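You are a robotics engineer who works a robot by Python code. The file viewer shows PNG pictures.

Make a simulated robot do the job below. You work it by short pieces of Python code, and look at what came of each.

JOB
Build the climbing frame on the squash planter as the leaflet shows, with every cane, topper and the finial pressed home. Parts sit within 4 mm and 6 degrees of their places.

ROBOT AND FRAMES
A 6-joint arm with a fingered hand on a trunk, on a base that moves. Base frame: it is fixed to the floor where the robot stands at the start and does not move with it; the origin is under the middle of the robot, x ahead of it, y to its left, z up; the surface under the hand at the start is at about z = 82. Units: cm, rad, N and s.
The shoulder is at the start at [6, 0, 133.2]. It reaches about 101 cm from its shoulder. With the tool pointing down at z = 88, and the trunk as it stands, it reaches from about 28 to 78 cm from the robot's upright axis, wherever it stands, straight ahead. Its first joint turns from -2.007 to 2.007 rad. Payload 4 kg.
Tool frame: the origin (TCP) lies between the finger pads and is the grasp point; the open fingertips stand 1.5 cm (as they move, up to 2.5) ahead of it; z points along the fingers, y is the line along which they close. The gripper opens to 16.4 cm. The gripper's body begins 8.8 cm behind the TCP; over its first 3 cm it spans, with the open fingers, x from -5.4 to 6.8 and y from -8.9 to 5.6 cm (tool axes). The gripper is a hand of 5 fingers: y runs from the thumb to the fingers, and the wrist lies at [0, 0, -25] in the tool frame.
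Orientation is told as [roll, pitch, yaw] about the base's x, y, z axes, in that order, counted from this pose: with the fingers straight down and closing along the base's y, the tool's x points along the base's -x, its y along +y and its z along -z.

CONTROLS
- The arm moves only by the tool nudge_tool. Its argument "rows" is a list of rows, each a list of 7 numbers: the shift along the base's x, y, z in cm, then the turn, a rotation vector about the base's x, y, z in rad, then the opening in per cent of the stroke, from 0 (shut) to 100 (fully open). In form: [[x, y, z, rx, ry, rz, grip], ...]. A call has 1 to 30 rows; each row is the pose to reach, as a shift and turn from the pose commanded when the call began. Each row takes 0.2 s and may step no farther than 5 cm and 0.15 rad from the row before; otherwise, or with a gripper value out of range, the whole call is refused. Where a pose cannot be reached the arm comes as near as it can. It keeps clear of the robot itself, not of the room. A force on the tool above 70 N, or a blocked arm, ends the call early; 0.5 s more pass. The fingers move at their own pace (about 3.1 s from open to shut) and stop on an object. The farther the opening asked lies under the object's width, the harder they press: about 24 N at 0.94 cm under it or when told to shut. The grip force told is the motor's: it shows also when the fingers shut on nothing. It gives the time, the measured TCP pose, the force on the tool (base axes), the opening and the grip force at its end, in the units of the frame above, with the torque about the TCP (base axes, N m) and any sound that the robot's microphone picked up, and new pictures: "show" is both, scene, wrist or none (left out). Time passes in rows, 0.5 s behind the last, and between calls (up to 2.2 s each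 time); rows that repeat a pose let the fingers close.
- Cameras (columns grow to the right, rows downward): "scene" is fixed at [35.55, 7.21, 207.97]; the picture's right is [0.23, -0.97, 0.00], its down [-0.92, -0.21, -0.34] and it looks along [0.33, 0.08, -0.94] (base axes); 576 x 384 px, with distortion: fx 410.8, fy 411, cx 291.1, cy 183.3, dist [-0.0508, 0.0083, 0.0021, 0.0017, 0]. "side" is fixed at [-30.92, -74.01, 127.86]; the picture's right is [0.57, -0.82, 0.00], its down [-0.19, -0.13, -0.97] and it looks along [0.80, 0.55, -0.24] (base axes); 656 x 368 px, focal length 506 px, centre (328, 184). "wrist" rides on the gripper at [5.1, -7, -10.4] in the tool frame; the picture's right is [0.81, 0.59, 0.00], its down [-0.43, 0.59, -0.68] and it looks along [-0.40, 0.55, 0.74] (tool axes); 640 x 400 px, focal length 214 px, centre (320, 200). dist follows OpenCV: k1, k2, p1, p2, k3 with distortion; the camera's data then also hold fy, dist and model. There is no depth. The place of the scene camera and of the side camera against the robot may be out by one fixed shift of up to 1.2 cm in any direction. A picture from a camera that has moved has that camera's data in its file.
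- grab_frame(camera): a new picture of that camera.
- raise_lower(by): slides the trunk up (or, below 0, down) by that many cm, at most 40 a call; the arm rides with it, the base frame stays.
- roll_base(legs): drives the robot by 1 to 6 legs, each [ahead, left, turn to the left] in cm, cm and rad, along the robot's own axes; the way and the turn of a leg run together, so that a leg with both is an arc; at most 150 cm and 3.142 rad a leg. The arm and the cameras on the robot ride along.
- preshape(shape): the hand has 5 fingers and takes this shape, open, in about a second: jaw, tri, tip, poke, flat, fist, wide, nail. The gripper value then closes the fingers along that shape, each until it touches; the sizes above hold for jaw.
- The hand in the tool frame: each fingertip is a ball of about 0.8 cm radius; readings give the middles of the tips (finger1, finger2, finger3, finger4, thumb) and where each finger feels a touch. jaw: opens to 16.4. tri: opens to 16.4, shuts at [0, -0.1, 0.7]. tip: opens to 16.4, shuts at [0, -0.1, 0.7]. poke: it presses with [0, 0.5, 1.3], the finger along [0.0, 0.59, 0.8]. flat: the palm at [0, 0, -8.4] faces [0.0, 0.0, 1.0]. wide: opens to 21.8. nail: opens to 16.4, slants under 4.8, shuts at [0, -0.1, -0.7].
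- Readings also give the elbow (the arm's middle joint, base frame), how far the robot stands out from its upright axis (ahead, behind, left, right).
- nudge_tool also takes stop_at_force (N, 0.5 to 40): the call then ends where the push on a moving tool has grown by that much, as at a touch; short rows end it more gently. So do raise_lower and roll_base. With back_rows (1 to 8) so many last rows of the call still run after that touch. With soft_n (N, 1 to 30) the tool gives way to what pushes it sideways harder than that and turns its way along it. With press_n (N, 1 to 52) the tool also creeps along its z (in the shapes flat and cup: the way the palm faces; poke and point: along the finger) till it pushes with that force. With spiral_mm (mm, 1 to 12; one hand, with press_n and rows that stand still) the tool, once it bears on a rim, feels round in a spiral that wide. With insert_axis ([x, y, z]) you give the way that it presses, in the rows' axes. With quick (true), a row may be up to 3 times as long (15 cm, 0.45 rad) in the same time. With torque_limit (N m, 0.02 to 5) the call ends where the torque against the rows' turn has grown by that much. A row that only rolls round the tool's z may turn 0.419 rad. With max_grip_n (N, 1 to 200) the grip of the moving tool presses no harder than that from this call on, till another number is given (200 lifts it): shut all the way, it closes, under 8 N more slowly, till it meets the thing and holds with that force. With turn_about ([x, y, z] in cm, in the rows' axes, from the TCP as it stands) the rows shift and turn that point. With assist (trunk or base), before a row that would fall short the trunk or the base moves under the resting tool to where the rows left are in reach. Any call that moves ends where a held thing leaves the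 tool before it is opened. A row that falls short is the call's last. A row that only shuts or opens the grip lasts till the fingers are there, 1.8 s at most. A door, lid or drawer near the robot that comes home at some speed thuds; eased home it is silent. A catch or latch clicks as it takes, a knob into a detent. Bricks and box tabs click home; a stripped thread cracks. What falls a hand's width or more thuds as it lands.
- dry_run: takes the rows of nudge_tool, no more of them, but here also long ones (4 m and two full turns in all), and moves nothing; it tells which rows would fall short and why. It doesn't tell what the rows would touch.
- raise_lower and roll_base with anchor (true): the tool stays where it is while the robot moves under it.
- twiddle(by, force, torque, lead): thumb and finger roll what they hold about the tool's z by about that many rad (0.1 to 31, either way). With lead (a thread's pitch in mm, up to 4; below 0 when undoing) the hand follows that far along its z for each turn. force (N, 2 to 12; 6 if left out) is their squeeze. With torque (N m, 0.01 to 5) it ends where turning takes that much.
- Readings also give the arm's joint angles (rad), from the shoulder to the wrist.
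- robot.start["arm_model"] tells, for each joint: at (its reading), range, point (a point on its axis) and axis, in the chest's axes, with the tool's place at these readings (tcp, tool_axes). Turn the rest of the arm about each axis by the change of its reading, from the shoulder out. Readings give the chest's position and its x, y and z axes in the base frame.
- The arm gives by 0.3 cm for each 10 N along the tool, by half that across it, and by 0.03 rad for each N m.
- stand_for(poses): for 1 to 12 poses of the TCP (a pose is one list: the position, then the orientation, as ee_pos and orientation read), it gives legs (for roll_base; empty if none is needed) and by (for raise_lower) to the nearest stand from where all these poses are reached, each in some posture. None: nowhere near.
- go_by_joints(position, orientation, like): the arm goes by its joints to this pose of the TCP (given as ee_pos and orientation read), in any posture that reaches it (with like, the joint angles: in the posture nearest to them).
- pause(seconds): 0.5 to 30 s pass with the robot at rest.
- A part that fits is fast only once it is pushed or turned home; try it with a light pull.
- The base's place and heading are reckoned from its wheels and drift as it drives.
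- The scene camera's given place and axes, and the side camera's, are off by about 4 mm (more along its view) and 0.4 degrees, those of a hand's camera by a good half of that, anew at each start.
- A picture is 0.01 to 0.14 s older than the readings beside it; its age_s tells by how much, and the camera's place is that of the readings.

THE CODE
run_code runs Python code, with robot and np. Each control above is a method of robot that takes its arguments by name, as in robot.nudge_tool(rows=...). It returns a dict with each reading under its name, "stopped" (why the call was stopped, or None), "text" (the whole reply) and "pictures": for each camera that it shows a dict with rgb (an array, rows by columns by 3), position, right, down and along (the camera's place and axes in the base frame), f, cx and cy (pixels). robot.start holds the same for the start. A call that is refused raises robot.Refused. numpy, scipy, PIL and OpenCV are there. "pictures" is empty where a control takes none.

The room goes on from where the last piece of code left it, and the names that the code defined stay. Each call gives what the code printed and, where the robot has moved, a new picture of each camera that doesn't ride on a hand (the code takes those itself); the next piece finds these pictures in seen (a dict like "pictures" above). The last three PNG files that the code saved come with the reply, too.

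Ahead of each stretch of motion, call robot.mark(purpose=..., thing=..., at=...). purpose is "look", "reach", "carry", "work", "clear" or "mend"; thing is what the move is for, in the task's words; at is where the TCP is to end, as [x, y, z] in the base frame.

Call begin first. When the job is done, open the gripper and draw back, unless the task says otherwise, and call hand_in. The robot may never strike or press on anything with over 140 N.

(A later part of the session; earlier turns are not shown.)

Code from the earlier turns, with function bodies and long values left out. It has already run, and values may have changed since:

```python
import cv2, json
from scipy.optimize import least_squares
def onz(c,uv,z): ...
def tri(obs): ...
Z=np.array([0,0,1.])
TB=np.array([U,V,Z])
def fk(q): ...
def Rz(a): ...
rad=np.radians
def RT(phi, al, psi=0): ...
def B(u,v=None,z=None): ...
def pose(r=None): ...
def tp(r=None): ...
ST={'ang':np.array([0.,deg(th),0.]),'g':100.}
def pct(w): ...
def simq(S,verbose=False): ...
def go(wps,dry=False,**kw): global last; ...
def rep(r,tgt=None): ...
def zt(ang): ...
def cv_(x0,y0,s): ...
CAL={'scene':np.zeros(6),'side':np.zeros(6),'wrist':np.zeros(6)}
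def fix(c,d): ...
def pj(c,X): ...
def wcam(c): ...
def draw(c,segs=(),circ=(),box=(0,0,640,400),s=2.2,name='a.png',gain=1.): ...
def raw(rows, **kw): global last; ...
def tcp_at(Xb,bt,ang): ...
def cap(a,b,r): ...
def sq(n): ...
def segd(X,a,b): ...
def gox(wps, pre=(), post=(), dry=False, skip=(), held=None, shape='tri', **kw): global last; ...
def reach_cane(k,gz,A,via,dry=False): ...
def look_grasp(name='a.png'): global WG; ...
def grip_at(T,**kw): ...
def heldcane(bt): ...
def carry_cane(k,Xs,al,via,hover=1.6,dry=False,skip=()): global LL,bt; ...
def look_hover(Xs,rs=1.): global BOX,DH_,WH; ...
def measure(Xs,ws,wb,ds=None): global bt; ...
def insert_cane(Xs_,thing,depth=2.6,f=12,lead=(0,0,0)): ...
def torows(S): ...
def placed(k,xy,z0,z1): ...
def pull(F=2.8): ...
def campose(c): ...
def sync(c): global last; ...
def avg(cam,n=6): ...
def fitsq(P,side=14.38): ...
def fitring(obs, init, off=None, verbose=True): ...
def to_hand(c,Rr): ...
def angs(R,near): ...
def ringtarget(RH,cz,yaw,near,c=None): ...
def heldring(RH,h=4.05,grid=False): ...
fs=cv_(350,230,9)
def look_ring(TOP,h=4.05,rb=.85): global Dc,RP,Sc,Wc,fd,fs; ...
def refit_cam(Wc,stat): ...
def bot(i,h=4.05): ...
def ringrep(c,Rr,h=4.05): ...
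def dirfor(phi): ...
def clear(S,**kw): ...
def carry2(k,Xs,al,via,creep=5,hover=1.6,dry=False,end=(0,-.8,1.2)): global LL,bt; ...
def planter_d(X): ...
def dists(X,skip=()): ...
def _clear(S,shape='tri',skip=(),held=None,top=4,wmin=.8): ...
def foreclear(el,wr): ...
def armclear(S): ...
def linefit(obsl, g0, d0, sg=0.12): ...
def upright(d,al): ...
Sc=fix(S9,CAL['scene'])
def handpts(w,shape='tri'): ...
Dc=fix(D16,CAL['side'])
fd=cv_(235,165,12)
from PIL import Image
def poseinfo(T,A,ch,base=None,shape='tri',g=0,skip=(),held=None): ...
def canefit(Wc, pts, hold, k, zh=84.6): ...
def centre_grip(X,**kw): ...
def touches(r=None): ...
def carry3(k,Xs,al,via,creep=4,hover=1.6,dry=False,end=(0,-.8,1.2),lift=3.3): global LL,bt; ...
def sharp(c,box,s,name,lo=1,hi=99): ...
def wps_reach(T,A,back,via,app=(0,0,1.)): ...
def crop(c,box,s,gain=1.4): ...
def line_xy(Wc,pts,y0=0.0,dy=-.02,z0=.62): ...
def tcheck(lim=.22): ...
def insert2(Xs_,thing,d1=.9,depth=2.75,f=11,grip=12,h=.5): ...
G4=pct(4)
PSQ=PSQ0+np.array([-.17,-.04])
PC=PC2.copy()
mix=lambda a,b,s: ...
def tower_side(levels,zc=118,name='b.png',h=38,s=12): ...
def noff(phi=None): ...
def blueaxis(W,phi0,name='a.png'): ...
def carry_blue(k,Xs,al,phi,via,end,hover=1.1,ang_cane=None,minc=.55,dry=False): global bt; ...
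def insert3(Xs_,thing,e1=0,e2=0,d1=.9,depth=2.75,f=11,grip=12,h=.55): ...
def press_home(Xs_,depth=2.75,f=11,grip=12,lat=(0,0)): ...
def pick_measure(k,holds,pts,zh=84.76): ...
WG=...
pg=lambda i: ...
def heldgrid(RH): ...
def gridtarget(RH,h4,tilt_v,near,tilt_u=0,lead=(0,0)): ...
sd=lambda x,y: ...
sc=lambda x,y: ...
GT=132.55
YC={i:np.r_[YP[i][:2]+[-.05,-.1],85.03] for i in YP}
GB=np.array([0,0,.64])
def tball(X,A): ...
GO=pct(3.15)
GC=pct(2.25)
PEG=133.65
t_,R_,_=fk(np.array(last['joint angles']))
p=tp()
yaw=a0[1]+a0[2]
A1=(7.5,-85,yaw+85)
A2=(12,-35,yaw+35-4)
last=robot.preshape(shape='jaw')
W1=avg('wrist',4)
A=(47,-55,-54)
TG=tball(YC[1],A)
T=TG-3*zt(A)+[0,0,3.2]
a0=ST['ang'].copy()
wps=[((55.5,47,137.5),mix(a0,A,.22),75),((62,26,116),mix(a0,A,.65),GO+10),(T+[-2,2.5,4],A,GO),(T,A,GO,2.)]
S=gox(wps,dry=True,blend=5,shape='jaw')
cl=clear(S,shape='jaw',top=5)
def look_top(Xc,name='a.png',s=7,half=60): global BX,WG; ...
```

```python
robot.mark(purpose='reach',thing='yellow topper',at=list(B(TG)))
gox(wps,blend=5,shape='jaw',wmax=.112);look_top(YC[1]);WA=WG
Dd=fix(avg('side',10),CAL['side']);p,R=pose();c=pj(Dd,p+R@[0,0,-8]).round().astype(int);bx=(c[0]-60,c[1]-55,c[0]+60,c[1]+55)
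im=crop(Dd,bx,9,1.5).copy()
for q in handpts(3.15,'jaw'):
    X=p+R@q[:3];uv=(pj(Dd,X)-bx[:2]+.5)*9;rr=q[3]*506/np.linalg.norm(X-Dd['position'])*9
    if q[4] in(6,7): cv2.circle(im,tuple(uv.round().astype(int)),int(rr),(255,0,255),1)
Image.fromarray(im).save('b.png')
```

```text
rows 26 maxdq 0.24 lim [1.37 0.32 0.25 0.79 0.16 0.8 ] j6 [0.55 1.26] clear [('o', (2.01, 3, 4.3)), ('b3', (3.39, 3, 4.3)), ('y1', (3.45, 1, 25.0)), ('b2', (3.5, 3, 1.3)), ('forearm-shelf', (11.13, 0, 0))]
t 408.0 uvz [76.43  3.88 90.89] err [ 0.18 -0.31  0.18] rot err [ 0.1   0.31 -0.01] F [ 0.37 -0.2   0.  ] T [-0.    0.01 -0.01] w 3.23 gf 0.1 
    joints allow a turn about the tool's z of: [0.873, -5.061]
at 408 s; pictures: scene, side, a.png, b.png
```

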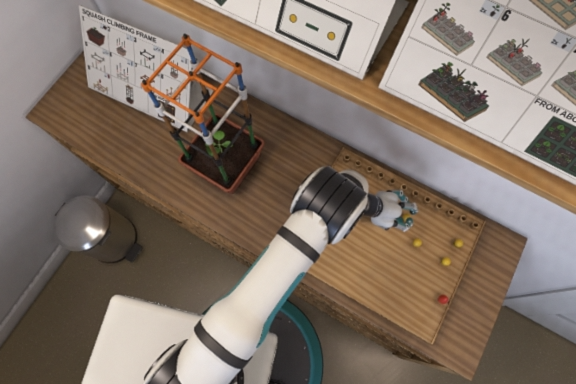

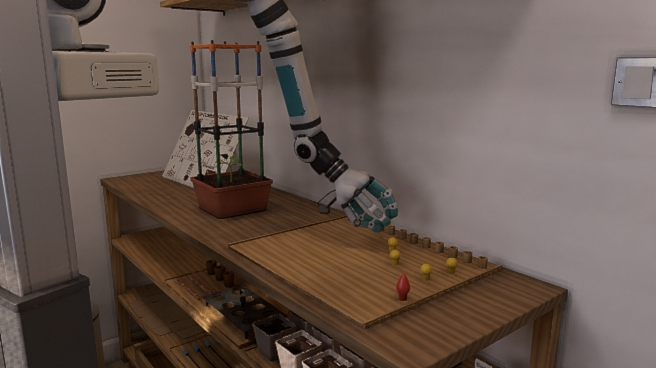

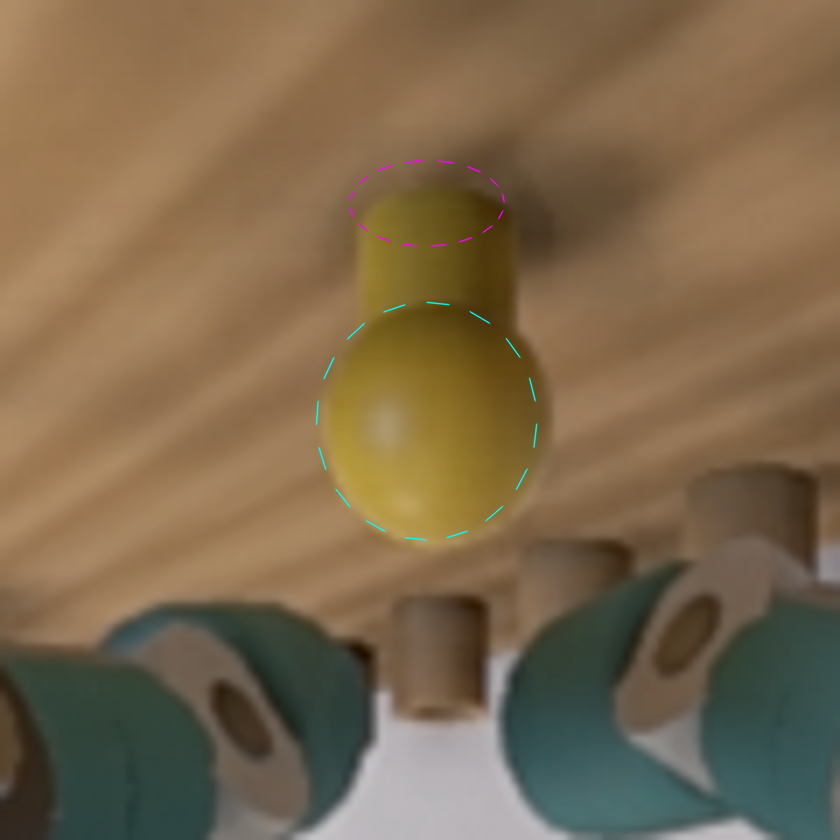

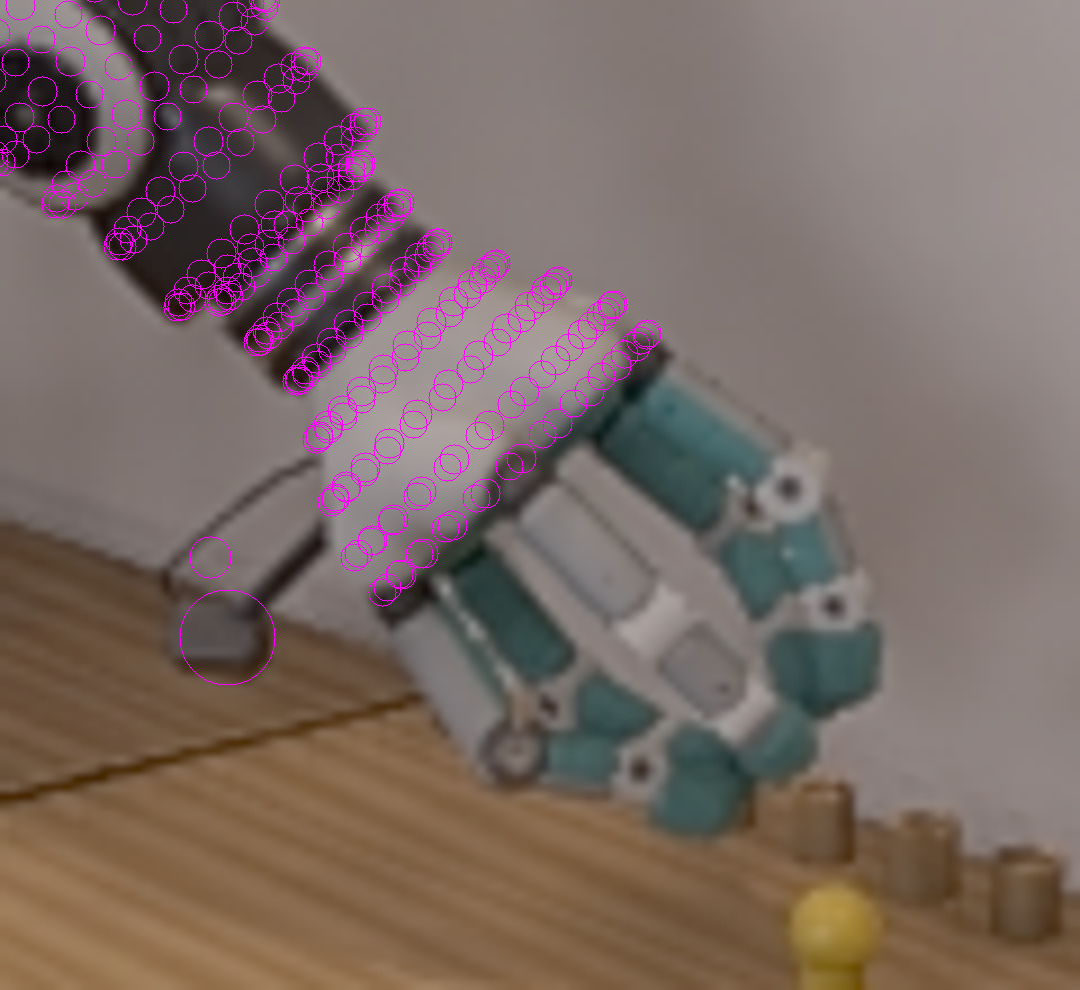

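```python
from scipy.ndimage import map_coordinates
def ballfit(W,Xc,R0=1.2,a0=25,a1=335,plot=None):
    # edge of the yellow ball along rays round the predicted centre; returns the unit ray and angular radius
    Wc=wcam(W);im=W['rgb'].astype(float);m=(im[...,1]-im[...,2])/(im.sum(2)+1)-.6*(im[...,0]-im[...,1])/(im.sum(2)+1)
    o=np.array(Wc['position']);v=B(Xc)-o;D=np.linalg.norm(v);v/=D
    for it in range(3):
        e1=np.cross(v,Z);e1/=np.linalg.norm(e1);e2=np.cross(v,e1)  # e2 points down
        if e2[2]>0: e2=-e2
        rs=np.linspace(.75,1.35,61)*R0;E=[]
        for t in rad(np.arange(55,306,10.)):
            uv=np.array([pj(Wc,o+D*v+r*(np.cos(t)*e2+np.sin(t)*e1)) for r in rs]);val=map_coordinates(m,[uv[:,1],uv[:,0]],order=1)
            hi,lo=val[:10].mean(),val[-8:].mean()
            if hi-lo<.03: continue
            j=np.where(val<(hi+lo)/2)[0]
            if len(j): E.append((rs[j[0]]*np.cos(t),rs[j[0]]*np.sin(t)))
        E=np.array(E);s=least_squares(lambda x:np.hypot(E[:,0]-x[0],E[:,1]-x[1])-x[2],[0,0,R0],loss='soft_l1',f_scale=.03)
        v=D*v+s.x[0]*e2+s.x[1]*e1;v/=np.linalg.norm(v)
    print('n',len(E),'rms',s.fun.std().round(3),'radius at that range',s.x[2].round(3),'range',D.round(2));return o,v,s.x[2]/D
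o,v,ar=ballfit(WA,YC[1])
for z in(84.8,84.9,85.0,85.1): X=o+v*(z-o[2])/v[2];print(z,TB@X,'R',(ar*np.linalg.norm(X-o)).round(3))
Wc=wcam(WA);cw=cv_(BX[0],BX[1],7)
E=onz(Wc,cw(437,187),82.72);hd=(E-o)*[1,1,0];hd/=np.linalg.norm(hd);print('base centre',TB@(E+.85*hd),'cam',TB@o)
```

```text
n 26 rms 0.02 radius at that range 1.18 range 17.12
84.8 [78.22  1.56 84.8 ] R 1.227
84.9 [78.08  1.76 84.9 ] R 1.208
85.0 [77.93  1.95 85.  ] R 1.19
85.1 [77.79  2.15 85.1 ] R 1.171
base centre [78.14  1.7  82.72] cam [68.49 14.87 91.49]
at 408 s; pictures: none, as the robot has not moved
```

```python
X1=TB@(o+v*(84.98-o[2])/v[2]);TG=tball(X1+[0,0,.2],A)
gox([(TG-2.2*zt(A),A,GO,1.4),(TG,A,GO,.7)],blend=1.,shape='jaw',stop_at_force=3)
look_top(X1);WB=WG
o2,v2,ar2=ballfit(WB,X1) if False else (None,None,None)
print(last['fingertips'])
```

```text
rows 6 maxdq 0.04 lim [1.49 1.24 1.01 0.79 0.76 0.83] j6 [0.63 0.65] clear [('y1', (-0.23, 1, 5.0)), ('board', (0.4, 1, 5.0)), ('y2', (3.47, 4, 5.0)), ('wall', (10.36, 2, 5.0)), ('forearm-shelf', (10.98, 0, 0))]
t 411.4 uvz [77.57  2.4  85.57] err [-0.12  0.1  -0.05] rot err [ 0.19 -0.08  0.03] F [-0.21 -0.69  1.6 ] T [-0.02 -0.02 -0.01] w 3.19 gf 0.0 
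    touch: [[2.54, -1.23, 1.23], -, -, -, [0.6, -2.55, 1.52]]
    joints allow a turn about the tool's z of: [0.873, -5.061]
[[2.19, -0.76, 0.6], [1.47, 1.93, 0.62], [-1.38, 1.82, 0.65], [-2.23, -0.76, 0.7], [-0.06, -2.3, 0.49]]
at 411 s; pictures: scene, side, a.png
```

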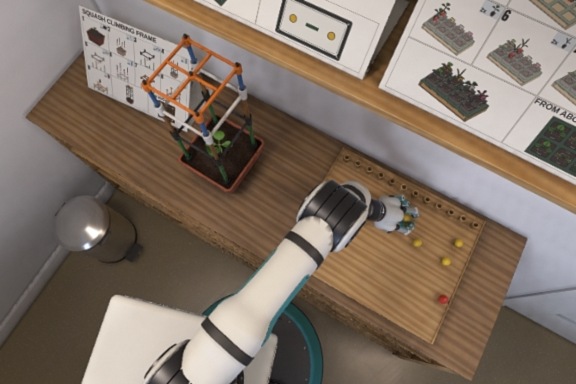

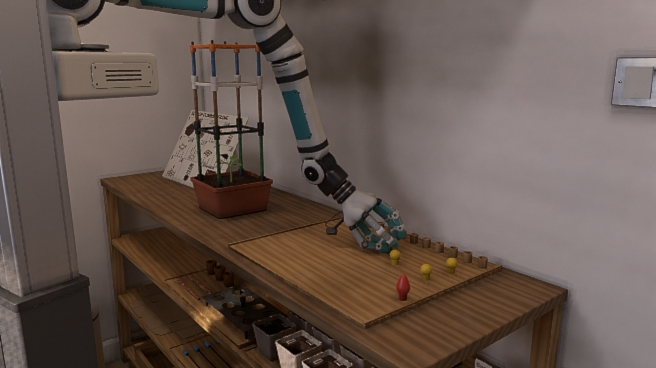

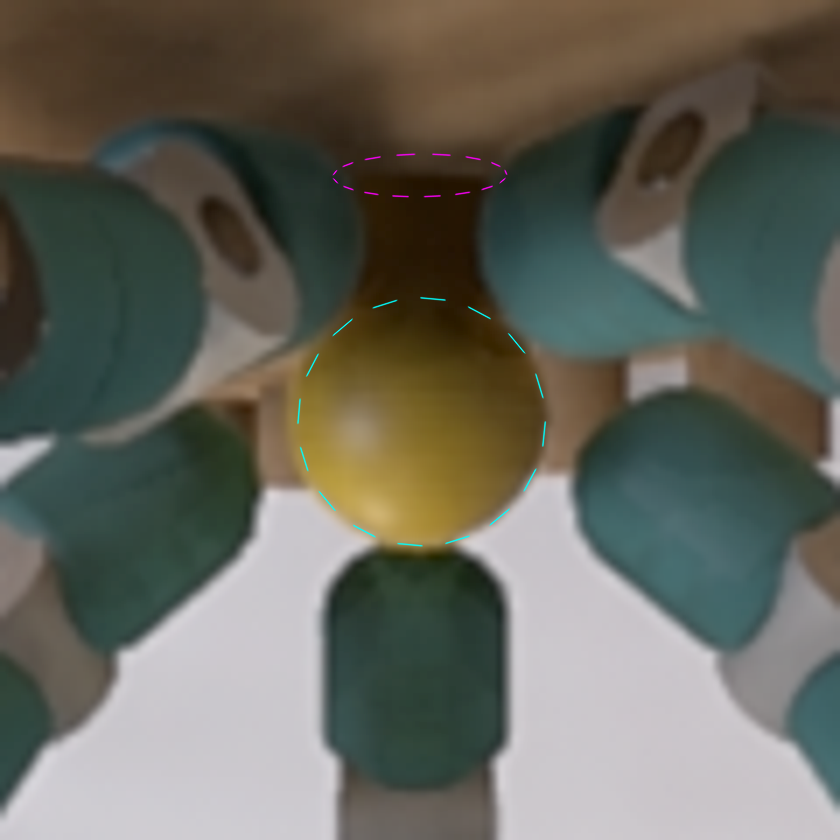

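```python
cw2=cv_(BX[0],BX[1],7);Wb=wcam(WB)
Xb,res=tri([(wcam(WA),pj(wcam(WA),o+17*v)),(Wb,cw2(419,424))]);p,R=pose()
print(TB@Xb,res,'in tool',R.T@(Xb-p),'shift',TB@(Xb-p-R@GB),'R',128/7/214*np.linalg.norm(Xb-Wb['position']))
```

```text
[77.93  1.94 85.  ] [0.01 0.01] in tool [0.03 0.04 0.78] shift [ 0.1  -0.07 -0.09] R 1.209136656809121
at 411 s; pictures: none, as the robot has not moved
```

```python
d=np.array([.08,-.1,-.08])
raw([[*(d*.5),pct(2.7)],[*d,0],[*d,0],[*d,0]],max_grip_n=7);print(last['fingertips'])
look_top(TB@(pose()[0]+pose()[1]@GB))
```

```text
t 412.9 uvz [77.76  2.32 85.33]  rot err [ 0.16 -0.27  0.05] F [-0.61  0.65  0.4 ] T [-0.01 -0.02  0.03] w 2.86 gf 5.5 
    mean force: [0.02, 0.14, -0.14]
    touch: [[1.1, -0.45, 0.6], [0.66, 0.88, 0.42], [-0.72, 0.91, 0.56], [-1.21, -0.42, 0.5], [-0.01, -1.32, 0.61]]
    joints allow a turn about the tool's z of: [0.873, -5.061]
[[1.58, -0.57, 0.41], [1.01, 1.37, 0.43], [-0.93, 1.43, 0.4], [-1.84, -0.63, 0.52], [-0.01, -1.88, 0.45]]
at 413 s; pictures: scene, side, a.png
```

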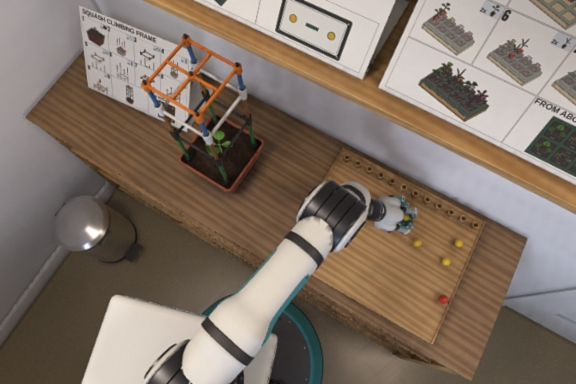

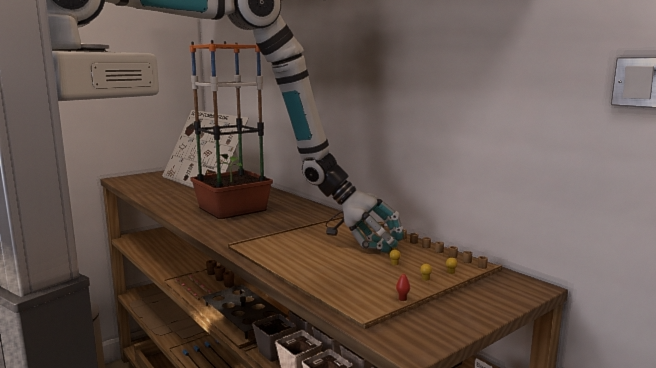

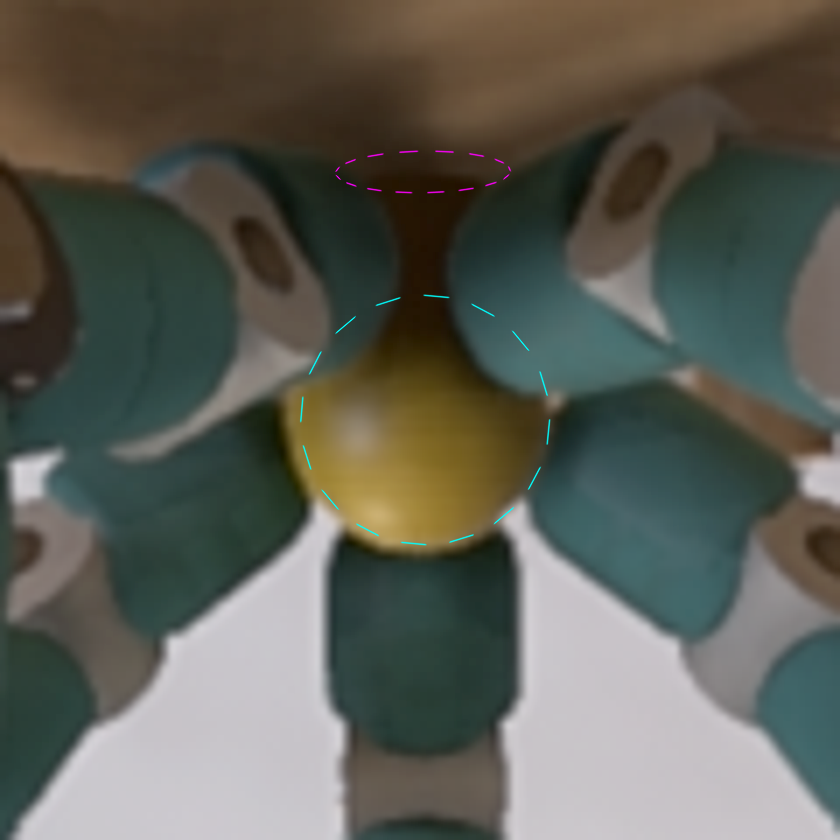

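```python
W_a=WG;BXa=BX
robot.mark(purpose='carry',thing='yellow topper',at=list(B(*PSQ[0],136.8)))
raw([[0,0,.6,0],[-.2,.3,1.8,0],[-.6,.9,3.2,0]]);print(last['fingertips'])
W_b=avg('wrist',6)
a=crop(W_a,BXa,5,1.8);b=crop(W_b,BXa,5,1.8)
Image.fromarray(np.hstack([a,b])).save('a.png')
Dd=fix(avg('side',12),CAL['side']);p,R=pose();c=pj(Dd,p).round().astype(int)
draw(Dd,segs=[(p+R@GB,p+R@GB-2.2*Z)],circ=[(p+R@GB-2.2*Z,.85)],box=(c[0]-25,c[1]-20,c[0]+25,c[1]+25),s=16,name='b.png',gain=1.6)
```

```text
t 413.9 uvz [76.97  3.16 88.71]  rot err [ 0.12 -0.15  0.02] F [-0.3   0.64 -0.2 ] T [ 0.02  0.03 -0.03] w 2.91 gf 7.1 
    touch: [[1.17, -0.43, 0.61], [0.74, 0.9, 0.44], [-0.59, 0.9, 0.48], [-1.13, -0.37, 0.44], [-0.08, -1.31, 0.6]]
    joints allow a turn about the tool's z of: [0.873, -5.061]
[[1.72, -0.5, 0.37], [1.12, 1.43, 0.39], [-0.93, 1.43, 0.4], [-1.68, -0.6, 0.53], [-0.01, -1.88, 0.45]]
at 414 s; pictures: scene, side, a.png, b.png
```

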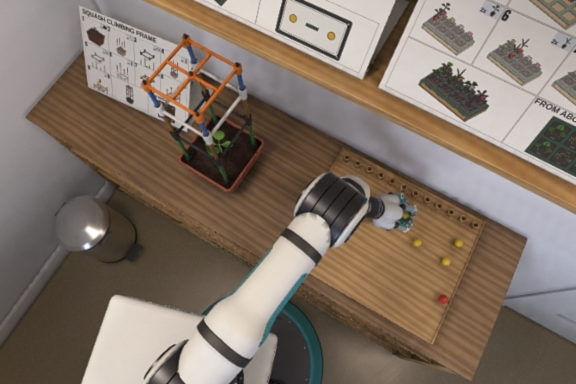

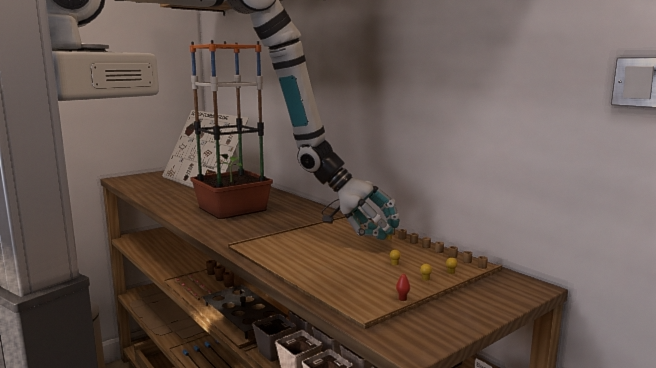

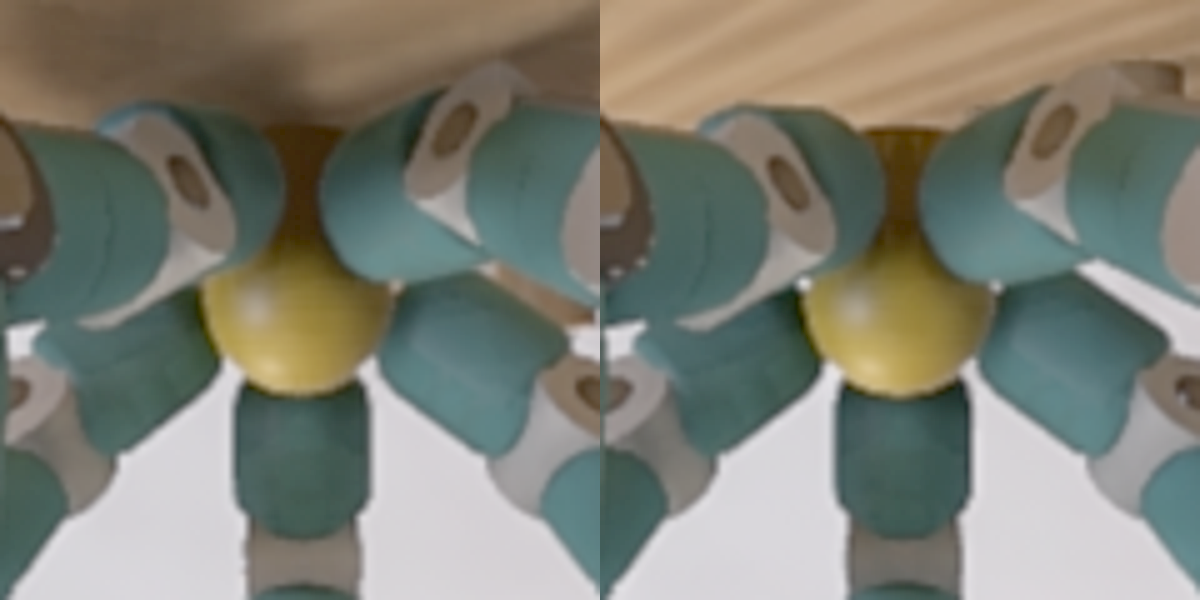

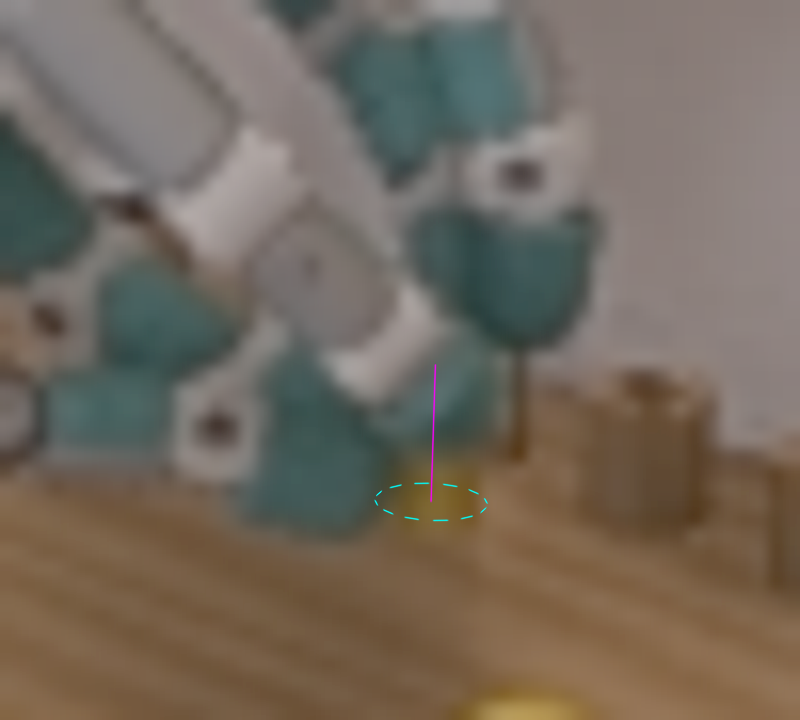

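```python
Rg=TB@RT(47,-55,-54);bc=Rg.T@(np.array([77.93,1.94,85.0])-np.array([77.76,2.32,85.33]));print('bc',bc)
bc=np.array([0,-.03,.62]);dn=Rg.T@np.array([0,0,-1.]);HB=2.2;bt=bc+HB*dn
def heldtop(bc,dn): return np.array([[*bc,1.2,9],[*(bc+1.4*dn),.8,9]])
def top_pose(P,h,phi,al,psi=-54):
    A=(phi,al,psi);return tcp_at(np.r_[P[:2],PEG+h],bt,A),A
GC=pct(2.1)
Th,Ah=top_pose(PSQ[0],.65,58,-14);print(Th)
wps=[((72,10,100),(48,-52,-54),0),((64,34,127),(52,-32,-54),0),((64,48,138.6),(56,-22,-54),0),((66,68.5,138.3),(58,-14,-54),0),(Th+[-2.2,.6,.25],Ah,0),(Th,Ah,0,1.)]
def clearj(S,**kw):
    S=S.copy();S[:,6]=np.maximum(S[:,6],GC);return clear(S,shape='jaw',**kw)
S=gox(wps,dry=True,blend=4,shape='jaw',held=heldtop(bc,dn),skip=['y1'],acc=1.5);print(clearj(S,held=heldtop(bc,dn),skip=['y1'],top=6));print(S.round(1));print(simq(S)[1].round(2)[::3])
```

```text
bc [-0.09 -0.02  0.52]
[ 72.77  68.94 136.81]
rows 26 maxdq 0.13 lim [1.24 0.41 0.2  0.76 0.37 0.74] j6 [0.64 1.04] clear [('o', (0.64, 9, 25.0)), ('shelf', (1.26, 6, 25.0)), ('b1', (2.09, 9, 25.0)), ('b2', (2.67, 7, 25.0)), ('forearm-shelf', (11.0, 0, 0))]
[('o', (0.64, 9, 25.0)), ('shelf', (1.26, 6, 25.0)), ('b1', (2.09, 9, 25.0)), ('b2', (2.67, 7, 25.0)), ('b3', (3.71, 1, 16.3)), ('board', (4.74, 9, 0.0)), ('forearm-shelf', (11.0, 0, 0))]
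[[ 76.4   4.   89.9  47.1 -54.7 -54.    0. ]
 [ 75.4   5.5  92.3  47.3 -54.  -54.    0. ]
 [ 73.9   7.4  95.7  47.6 -53.1 -54.    0. ]
 [ 72.5   9.5  99.   47.9 -52.1 -54.    0. ]
 [ 71.3  12.  102.2  48.3 -50.3 -54.    0. ]
 [ 70.4  14.7 105.3  48.8 -48.1 -54.    0. ]
 [ 69.5  17.4 108.3  49.2 -45.8 -54.    0. ]
 [ 68.6  20.1 111.4  49.7 -43.5 -54.    0. ]
 [ 67.7  22.9 114.5  50.1 -41.3 -54.    0. ]
 [ 66.8  25.6 117.5  50.6 -39.  -54.    0. ]
 [ 65.9  28.3 120.6  51.1 -36.7 -54.    0. ]
 [ 65.   31.  123.7  51.5 -34.5 -54.    0. ]
 [ 64.3  33.9 126.7  52.1 -32.2 -54.    0. ]
 [ 64.   37.  129.5  52.9 -29.9 -54.    0. ]
 [ 64.   40.2 132.1  53.8 -27.6 -54.    0. ]
 [ 64.   43.4 134.8  54.7 -25.3 -54.    0. ]
 [ 64.   46.8 137.3  55.6 -23.  -54.    0. ]
 [ 64.3  50.8 138.5  56.3 -20.9 -54.    0. ]
 [ 64.7  55.  138.5  56.7 -19.3 -54.    0. ]
 [ 65.1  59.2 138.4  57.1 -17.6 -54.    0. ]
 [ 65.5  63.3 138.4  57.5 -16.  -54.    0. ]
 [ 66.   67.4 138.3  57.9 -14.4 -54.    0. ]
 [ 68.6  69.1 137.6  58.  -14.  -54.    0. ]
 [ 70.7  69.4 137.1  58.  -14.  -54.    0. ]
 [ 71.9  69.2 136.9  58.  -14.  -54.    0. ]
 [ 72.8  68.9 136.8  58.  -14.  -54.    0. ]]
[[ 0.45  1.36  0.    1.48 -2.08  0.64  2.17]
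 [ 0.38  1.14  0.    1.77 -2.1   0.7   2.25]
 [ 0.23  0.85  0.    2.07 -2.06  0.73  2.25]
 [ 0.05  0.56  0.    2.27 -1.9   0.73  2.13]
 [-0.16  0.28  0.    2.36 -1.63  0.75  1.85]
 [-0.37  0.12  0.    2.29 -1.37  0.85  1.57]
 [-0.55  0.14  0.    2.1  -1.25  0.96  1.4 ]
 [-0.69  0.37  0.    1.81 -1.22  1.03  1.35]
 [-0.67  0.57  0.    1.54 -1.21  1.01  1.27]]
at 414 s; pictures: none, as the robot has not moved
```

```python
def look_peg(P):
    global WH,DH_,SH_,BOX,fd,fs,Dc,Sc,Wc
    WH=avg('wrist',8);DH_=avg('side',14);SH_=avg('scene',8);p,R=pose();Xb=p+R@bt;Pg=B(*P[:2],PEG)
    Wc=wcam(WH);c=pj(Wc,(Xb+Pg)/2).round().astype(int);BOX=(c[0]-50,c[1]-40,c[0]+50,c[1]+60)
    draw(Wc,segs=[(p+R@bc,Xb)],circ=[(Pg,.3),(Pg-1.1*Z,.95),(Xb,.85)],box=BOX,s=10,name='a.png',gain=1.8)
    Dc=fix(DH_,CAL['side']);c=pj(Dc,Pg).round().astype(int);bx=(c[0]-26,c[1]-24,c[0]+26,c[1]+14);fd=cv_(bx[0],bx[1],20)
    draw(Dc,circ=[(Pg,.3),(Xb,.85)],segs=[(p+R@bc,Xb)],box=bx,s=20,name='b.png',gain=1.7)
    Sc=fix(SH_,CAL['scene']);c=pj(Sc,Pg).round().astype(int);bx=(max(c[0]-40,0),max(c[1]-35,0),c[0]+40,c[1]+35);fs=cv_(bx[0],bx[1],12)
    draw(Sc,circ=[(Pg,.3),(p+R@bc,1.2),(Xb,.85)],box=bx,s=12,name='c.png',gain=1.6)
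    print('mouth-peg (model)',TB@(Xb-Pg),'px peg',(pj(Wc,Pg)-BOX[:2]+.5)*10,'px mouth',(pj(Wc,Xb)-BOX[:2]+.5)*10,'px ball',(pj(Wc,p+R@bc)-BOX[:2]+.5)*10)
robot.mark(purpose='carry',thing='yellow topper',at=list(B(Th)))
gox(wps,blend=4,shape='jaw',held=heldtop(bc,dn),skip=['y1'],acc=1.5);look_peg(PSQ[0])
```

```text
rows 26 maxdq 0.13 lim [1.24 0.41 0.2  0.76 0.37 0.74] j6 [0.64 1.04] clear [('o', (0.64, 9, 25.0)), ('shelf', (1.26, 6, 25.0)), ('b1', (2.09, 9, 25.0)), ('b2', (2.67, 7, 25.0)), ('forearm-shelf', (11.0, 0, 0))]
t 420.3 uvz [ 72.97  69.01 136.78] err [ 0.19  0.07 -0.03] rot err [ 0.13 -0.22 -0.28] F [-0.14 -0.57  0.2 ] T [ 0.04  0.02 -0.02] w 2.86 gf 7.1 
    touch: [[1.07, -0.54, 0.62], [0.67, 0.92, 0.39], [-0.7, 0.94, 0.38], [-1.16, -0.42, 0.46], [-0.06, -1.34, 0.6]]
    joints allow a turn about the tool's z of: [1.745, -4.189]
mouth-peg (model) [0.16 0.15 0.61] px peg [492.46 351.78] px mouth [520.43 450.16] px ball [521.55 786.56]
at 420 s; pictures: scene, side, a.png, b.png, c.png
```

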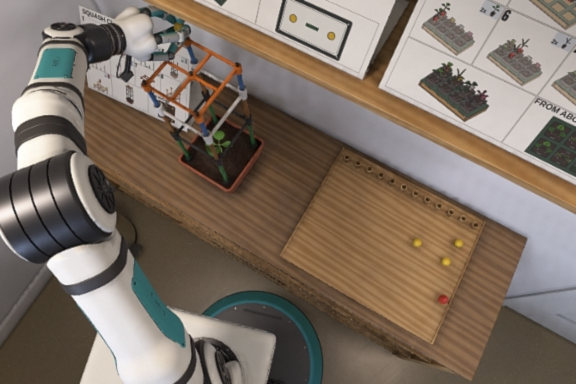

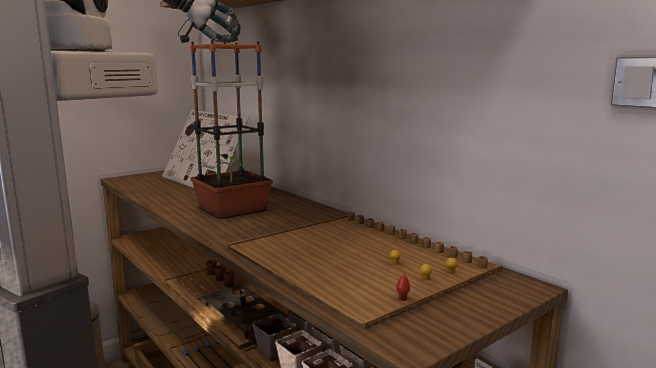

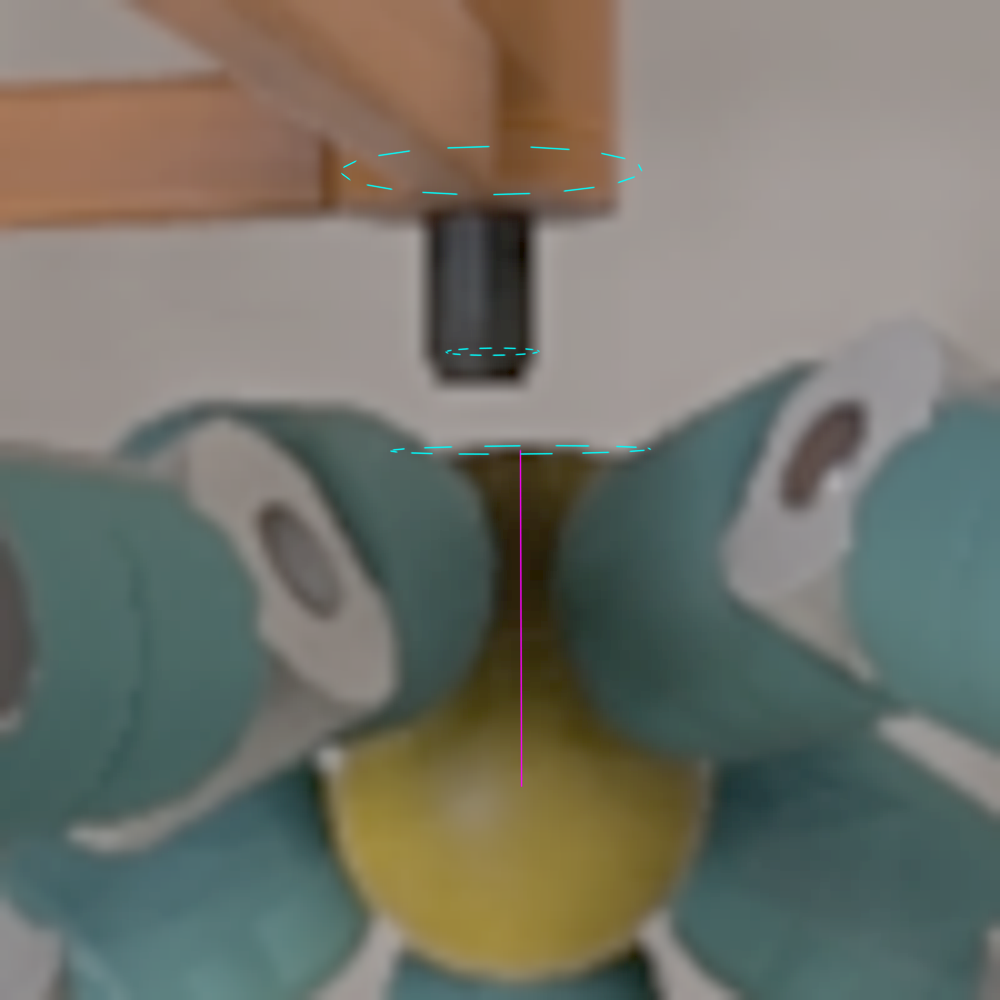

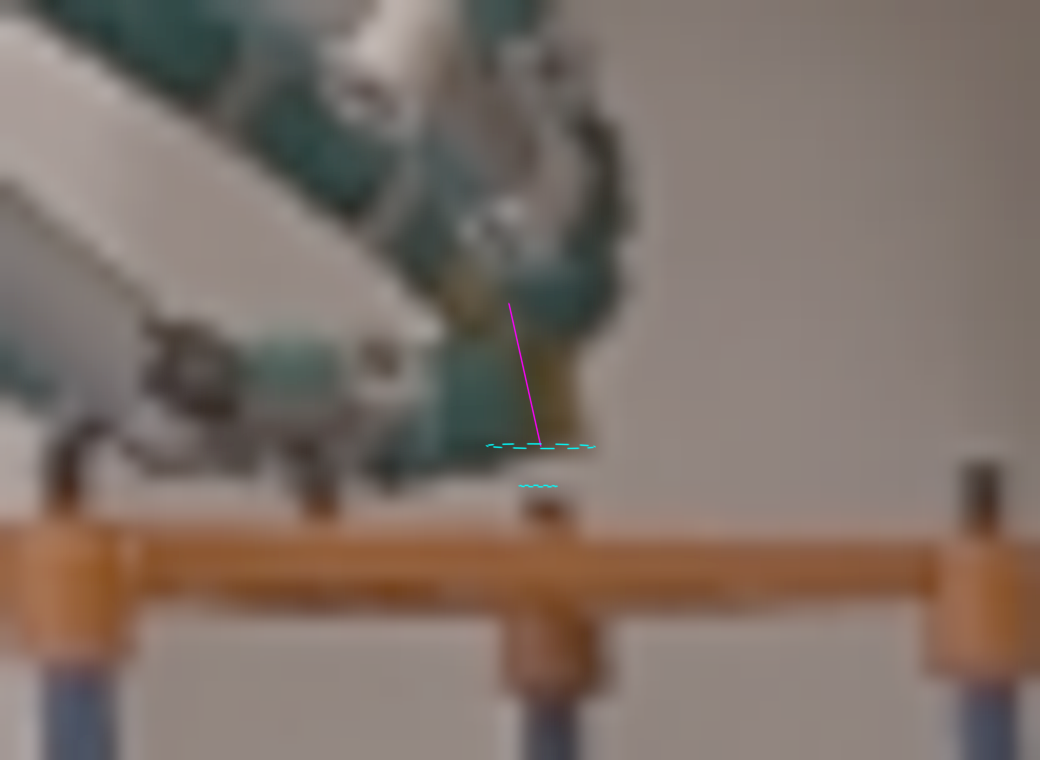

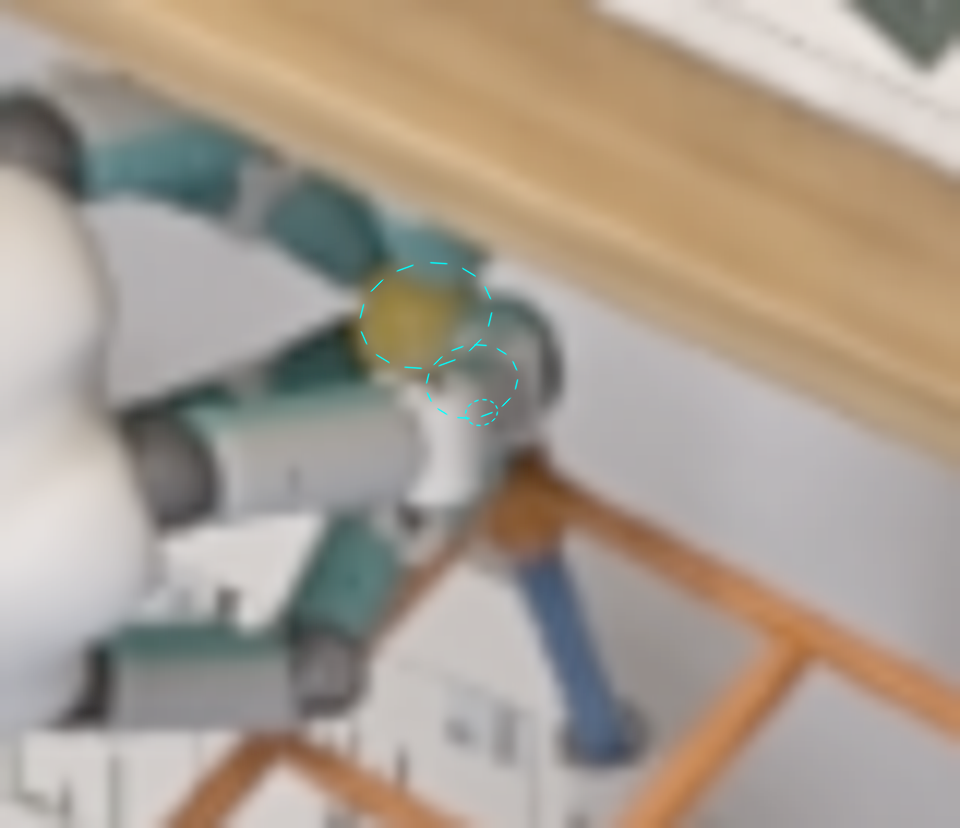

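```python
bx=(290,150,360,225)
a=crop(W_a,bx,8,2.);b=crop(W_b,bx,8,2.);c_=crop(WH,bx,8,2.)
Image.fromarray(np.hstack([a,b,c_])).save('a.png')
p,R=pose();c=pj(Dc,B(*PSQ[0],PEG));x0,y0=int(c[0])-6,int(c[1])-9
im=DH_['rgb'].astype(float);print(c,x0,y0,pj(Dc,p+R@bt),pj(Dc,p+R@bc))
np.set_printoptions(linewidth=200)
print(im[y0:y0+14,x0:x0+13].mean(2).round().astype(int))
print((im[...,0]-im[...,2])[y0:y0+14,x0:x0+13].round().astype(int))
```

```text
[235.41  41.8 ] 229 32 [235.54  39.81] [233.94  32.66]
[[ 47  23  32  40  38  29  27  26  23  19  23  62  87]
 [ 93  62  29  35  31  30  24  22  21  17  33  81  88]
 [106 106  41  24  28  35  26  23  20  28  63  89  87]
 [ 71  56  33  33  33  31  22  25  31  67  94  90  86]
 [ 76  55  34  34  31  28  21  25  44  92  94  88  86]
 [ 80  62  34  31  29  26  23  26  43  89  92  87  87]
 [ 51  48  29  28  27  25  23  27  39  78  91  88  88]
 [ 33  42  28  27  27  25  22  24  34  66  91  89  88]
 [ 29  35  22  20  19  25  29  40  52  67  90  89  88]
 [ 27  28  35  34  38  64  84  95  93  91  90  88  88]
 [ 60  76  97  98  97  97  73  71  80  90  90  89  88]
 [ 93  93  94  93  94  95  46  28  56  90  91  89  89]
 [ 78  76  76  74  75  79  65  50  55  85  86  86  87]
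 [ 56  55  55  55  54  56  57  55  54  57  56  57  57]]
[[ 10  10  17  21  13   1  -7 -10  -9  -5   2  11  17]
 [ 15  14  19  20  16   6  -3  -7  -6  -2   6  13  17]
 [ 16  12  11  13  13  10   6   3   3   6  12  16  18]
 [ 12   6   1   1   4  10  14  16  17  17  17  18  19]
 [  9   0  -7  -8  -5   4  16  25  25  22  20  19  19]
 [  7  -3 -10 -11  -9   0  14  26  28  24  20  19  19]
 [  2  -7 -11 -12  -9  -2  11  25  29  24  21  19  20]
 [ -4 -10 -11 -10  -7  -1  11  23  27  24  21  19  19]
 [ -6  -9  -7  -4  -1   4  12  19  23  22  20  19  19]
 [ -1   1   3   6   7  10  14  17  20  20  20  19  19]
 [ 13  14  17  18  19  19  20  21  21  22  21  20  21]
 [ 35  35  36  36  36  34  34  35  34  34  31  30  30]
 [ 61  61  61  60  57  56  57  58  58  54  51  49  48]
 [ 79  78  77  77  75  74  74  75  75  72  69  68  68]]
at 420 s; pictures: a.png
```

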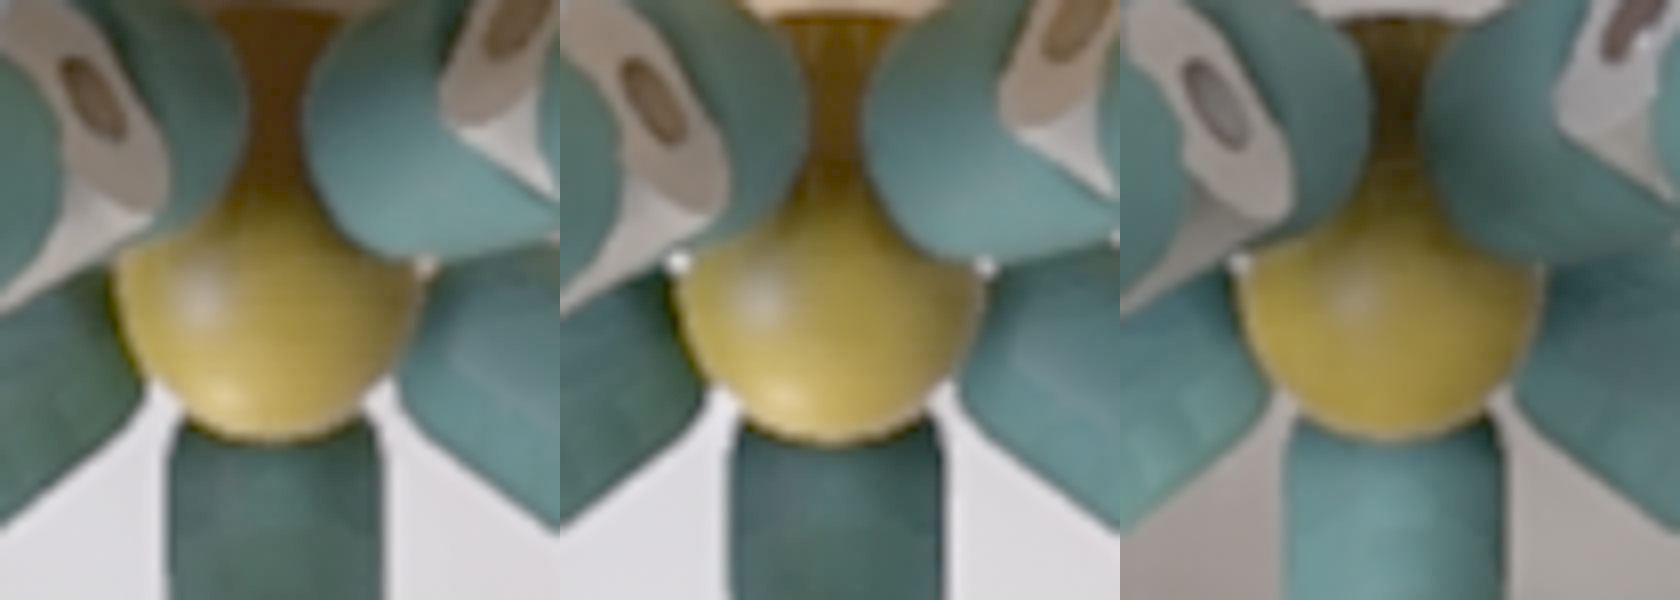

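```python
def dnfor(rel,psi=-54): return (TB@RT(rel,0,psi)).T@np.array([0,0,-1.])
dn=dnfor(49.5);HB=2.17;bt=bc+HB*dn;p,R=pose()
Pg=TB@(p+R@bt)-np.array([-.064,.283,.53]);print('peg',Pg)
def tp_pose(h,phi,al=None,lead=(0,0)):
    A=(phi,ST['ang'][1] if al is None else al,ST['ang'][2]);return tcp_at(Pg+[lead[0],lead[1],h],bt,A),A
T1,A1=tp_pose(.25,55.5,lead=(.05,0));print(clearj(np.array([np.r_[T1,A1,0]]),skip=['y1']))
robot.mark(purpose='work',thing='yellow topper',at=list(B(tp_pose(-1.1,50)[0])))
go([(T1,A1,0,.3)],stop_at_force=3);PEG=Pg[2];look_peg(Pg)
def side_rows(P):
    c=pj(Dc,B(*P));x0,y0=int(c[0])-6,int(c[1])-8;p,R=pose();print('peg px',c.round(2),'x0,y0',x0,y0,'mouth px',pj(Dc,p+R@bt).round(2))
    print(DH_['rgb'].astype(float)[y0:y0+13,x0:x0+13].mean(2).round().astype(int))
side_rows(Pg)
```

```text
peg [ 73.8   68.59 133.75]
[('o', (0.91, 1, 0.0)), ('shelf', (0.92, 6, 0.0)), ('b1', (2.17, 1, 0.0)), ('b2', (2.79, 7, 0.0))]
t 421.6 uvz [ 73.02  68.73 136.54] err [-0.13 -0.05  0.01] rot err [-0.18  0.06  0.06] F [ 0.83  0.36 -0.1 ] T [-0.02  0.    0.  ] w 2.85 gf 7.0 
    touch: [[1.04, -0.37, 0.46], [0.66, 0.96, 0.38], [-0.68, 0.91, 0.39], [-1.28, -0.46, 0.48], [0.01, -1.28, 0.62]]
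    joints allow a turn about the tool's z of: [1.745, -4.189]
mouth-peg (model) [-0.12 -0.13  0.29] px peg [513.97 386.55] px mouth [490.67 431.77] px ball [491.55 766.56]
peg px [235.92  41.48] x0,y0 229 33 mouth px [235.74  40.49]
[[101  71  37  44  43  41  30  31  29  29  25  32  82]
 [ 99 105  77  45  38  37  29  31  30  27  22  38  81]
 [ 78  84  70  38  34  32  17  26  30  26  41  75  89]
 [ 43  80  52  37  37  37  23   7  14  37  89  93  88]
 [ 84  89  56  35  35  33  31  10  15  53  97  91  86]
 [ 85  72  53  31  30  30  29  21  14  42  96  91  87]
 [ 48  37  45  30  30  30  29  20  14  35  87  90  88]
 [ 35  30  35  26  26  26  24   9  16  33  75  90  88]
 [ 29  28  23  24  23  24  30  27  47  62  82  89  87]
 [ 23  30  42  55  55  60  71  74  82  90  90  89  87]
 [ 66  82  82  83  84  87  46  36  57  87  89  88  88]
 [ 75  75  75  73  73  76  61  52  56  83  86  85  86]
 [ 57  56  56  55  55  56  56  56  55  58  57  57  57]]
at 422 s; pictures: scene, side, a.png, b.png, c.png
```

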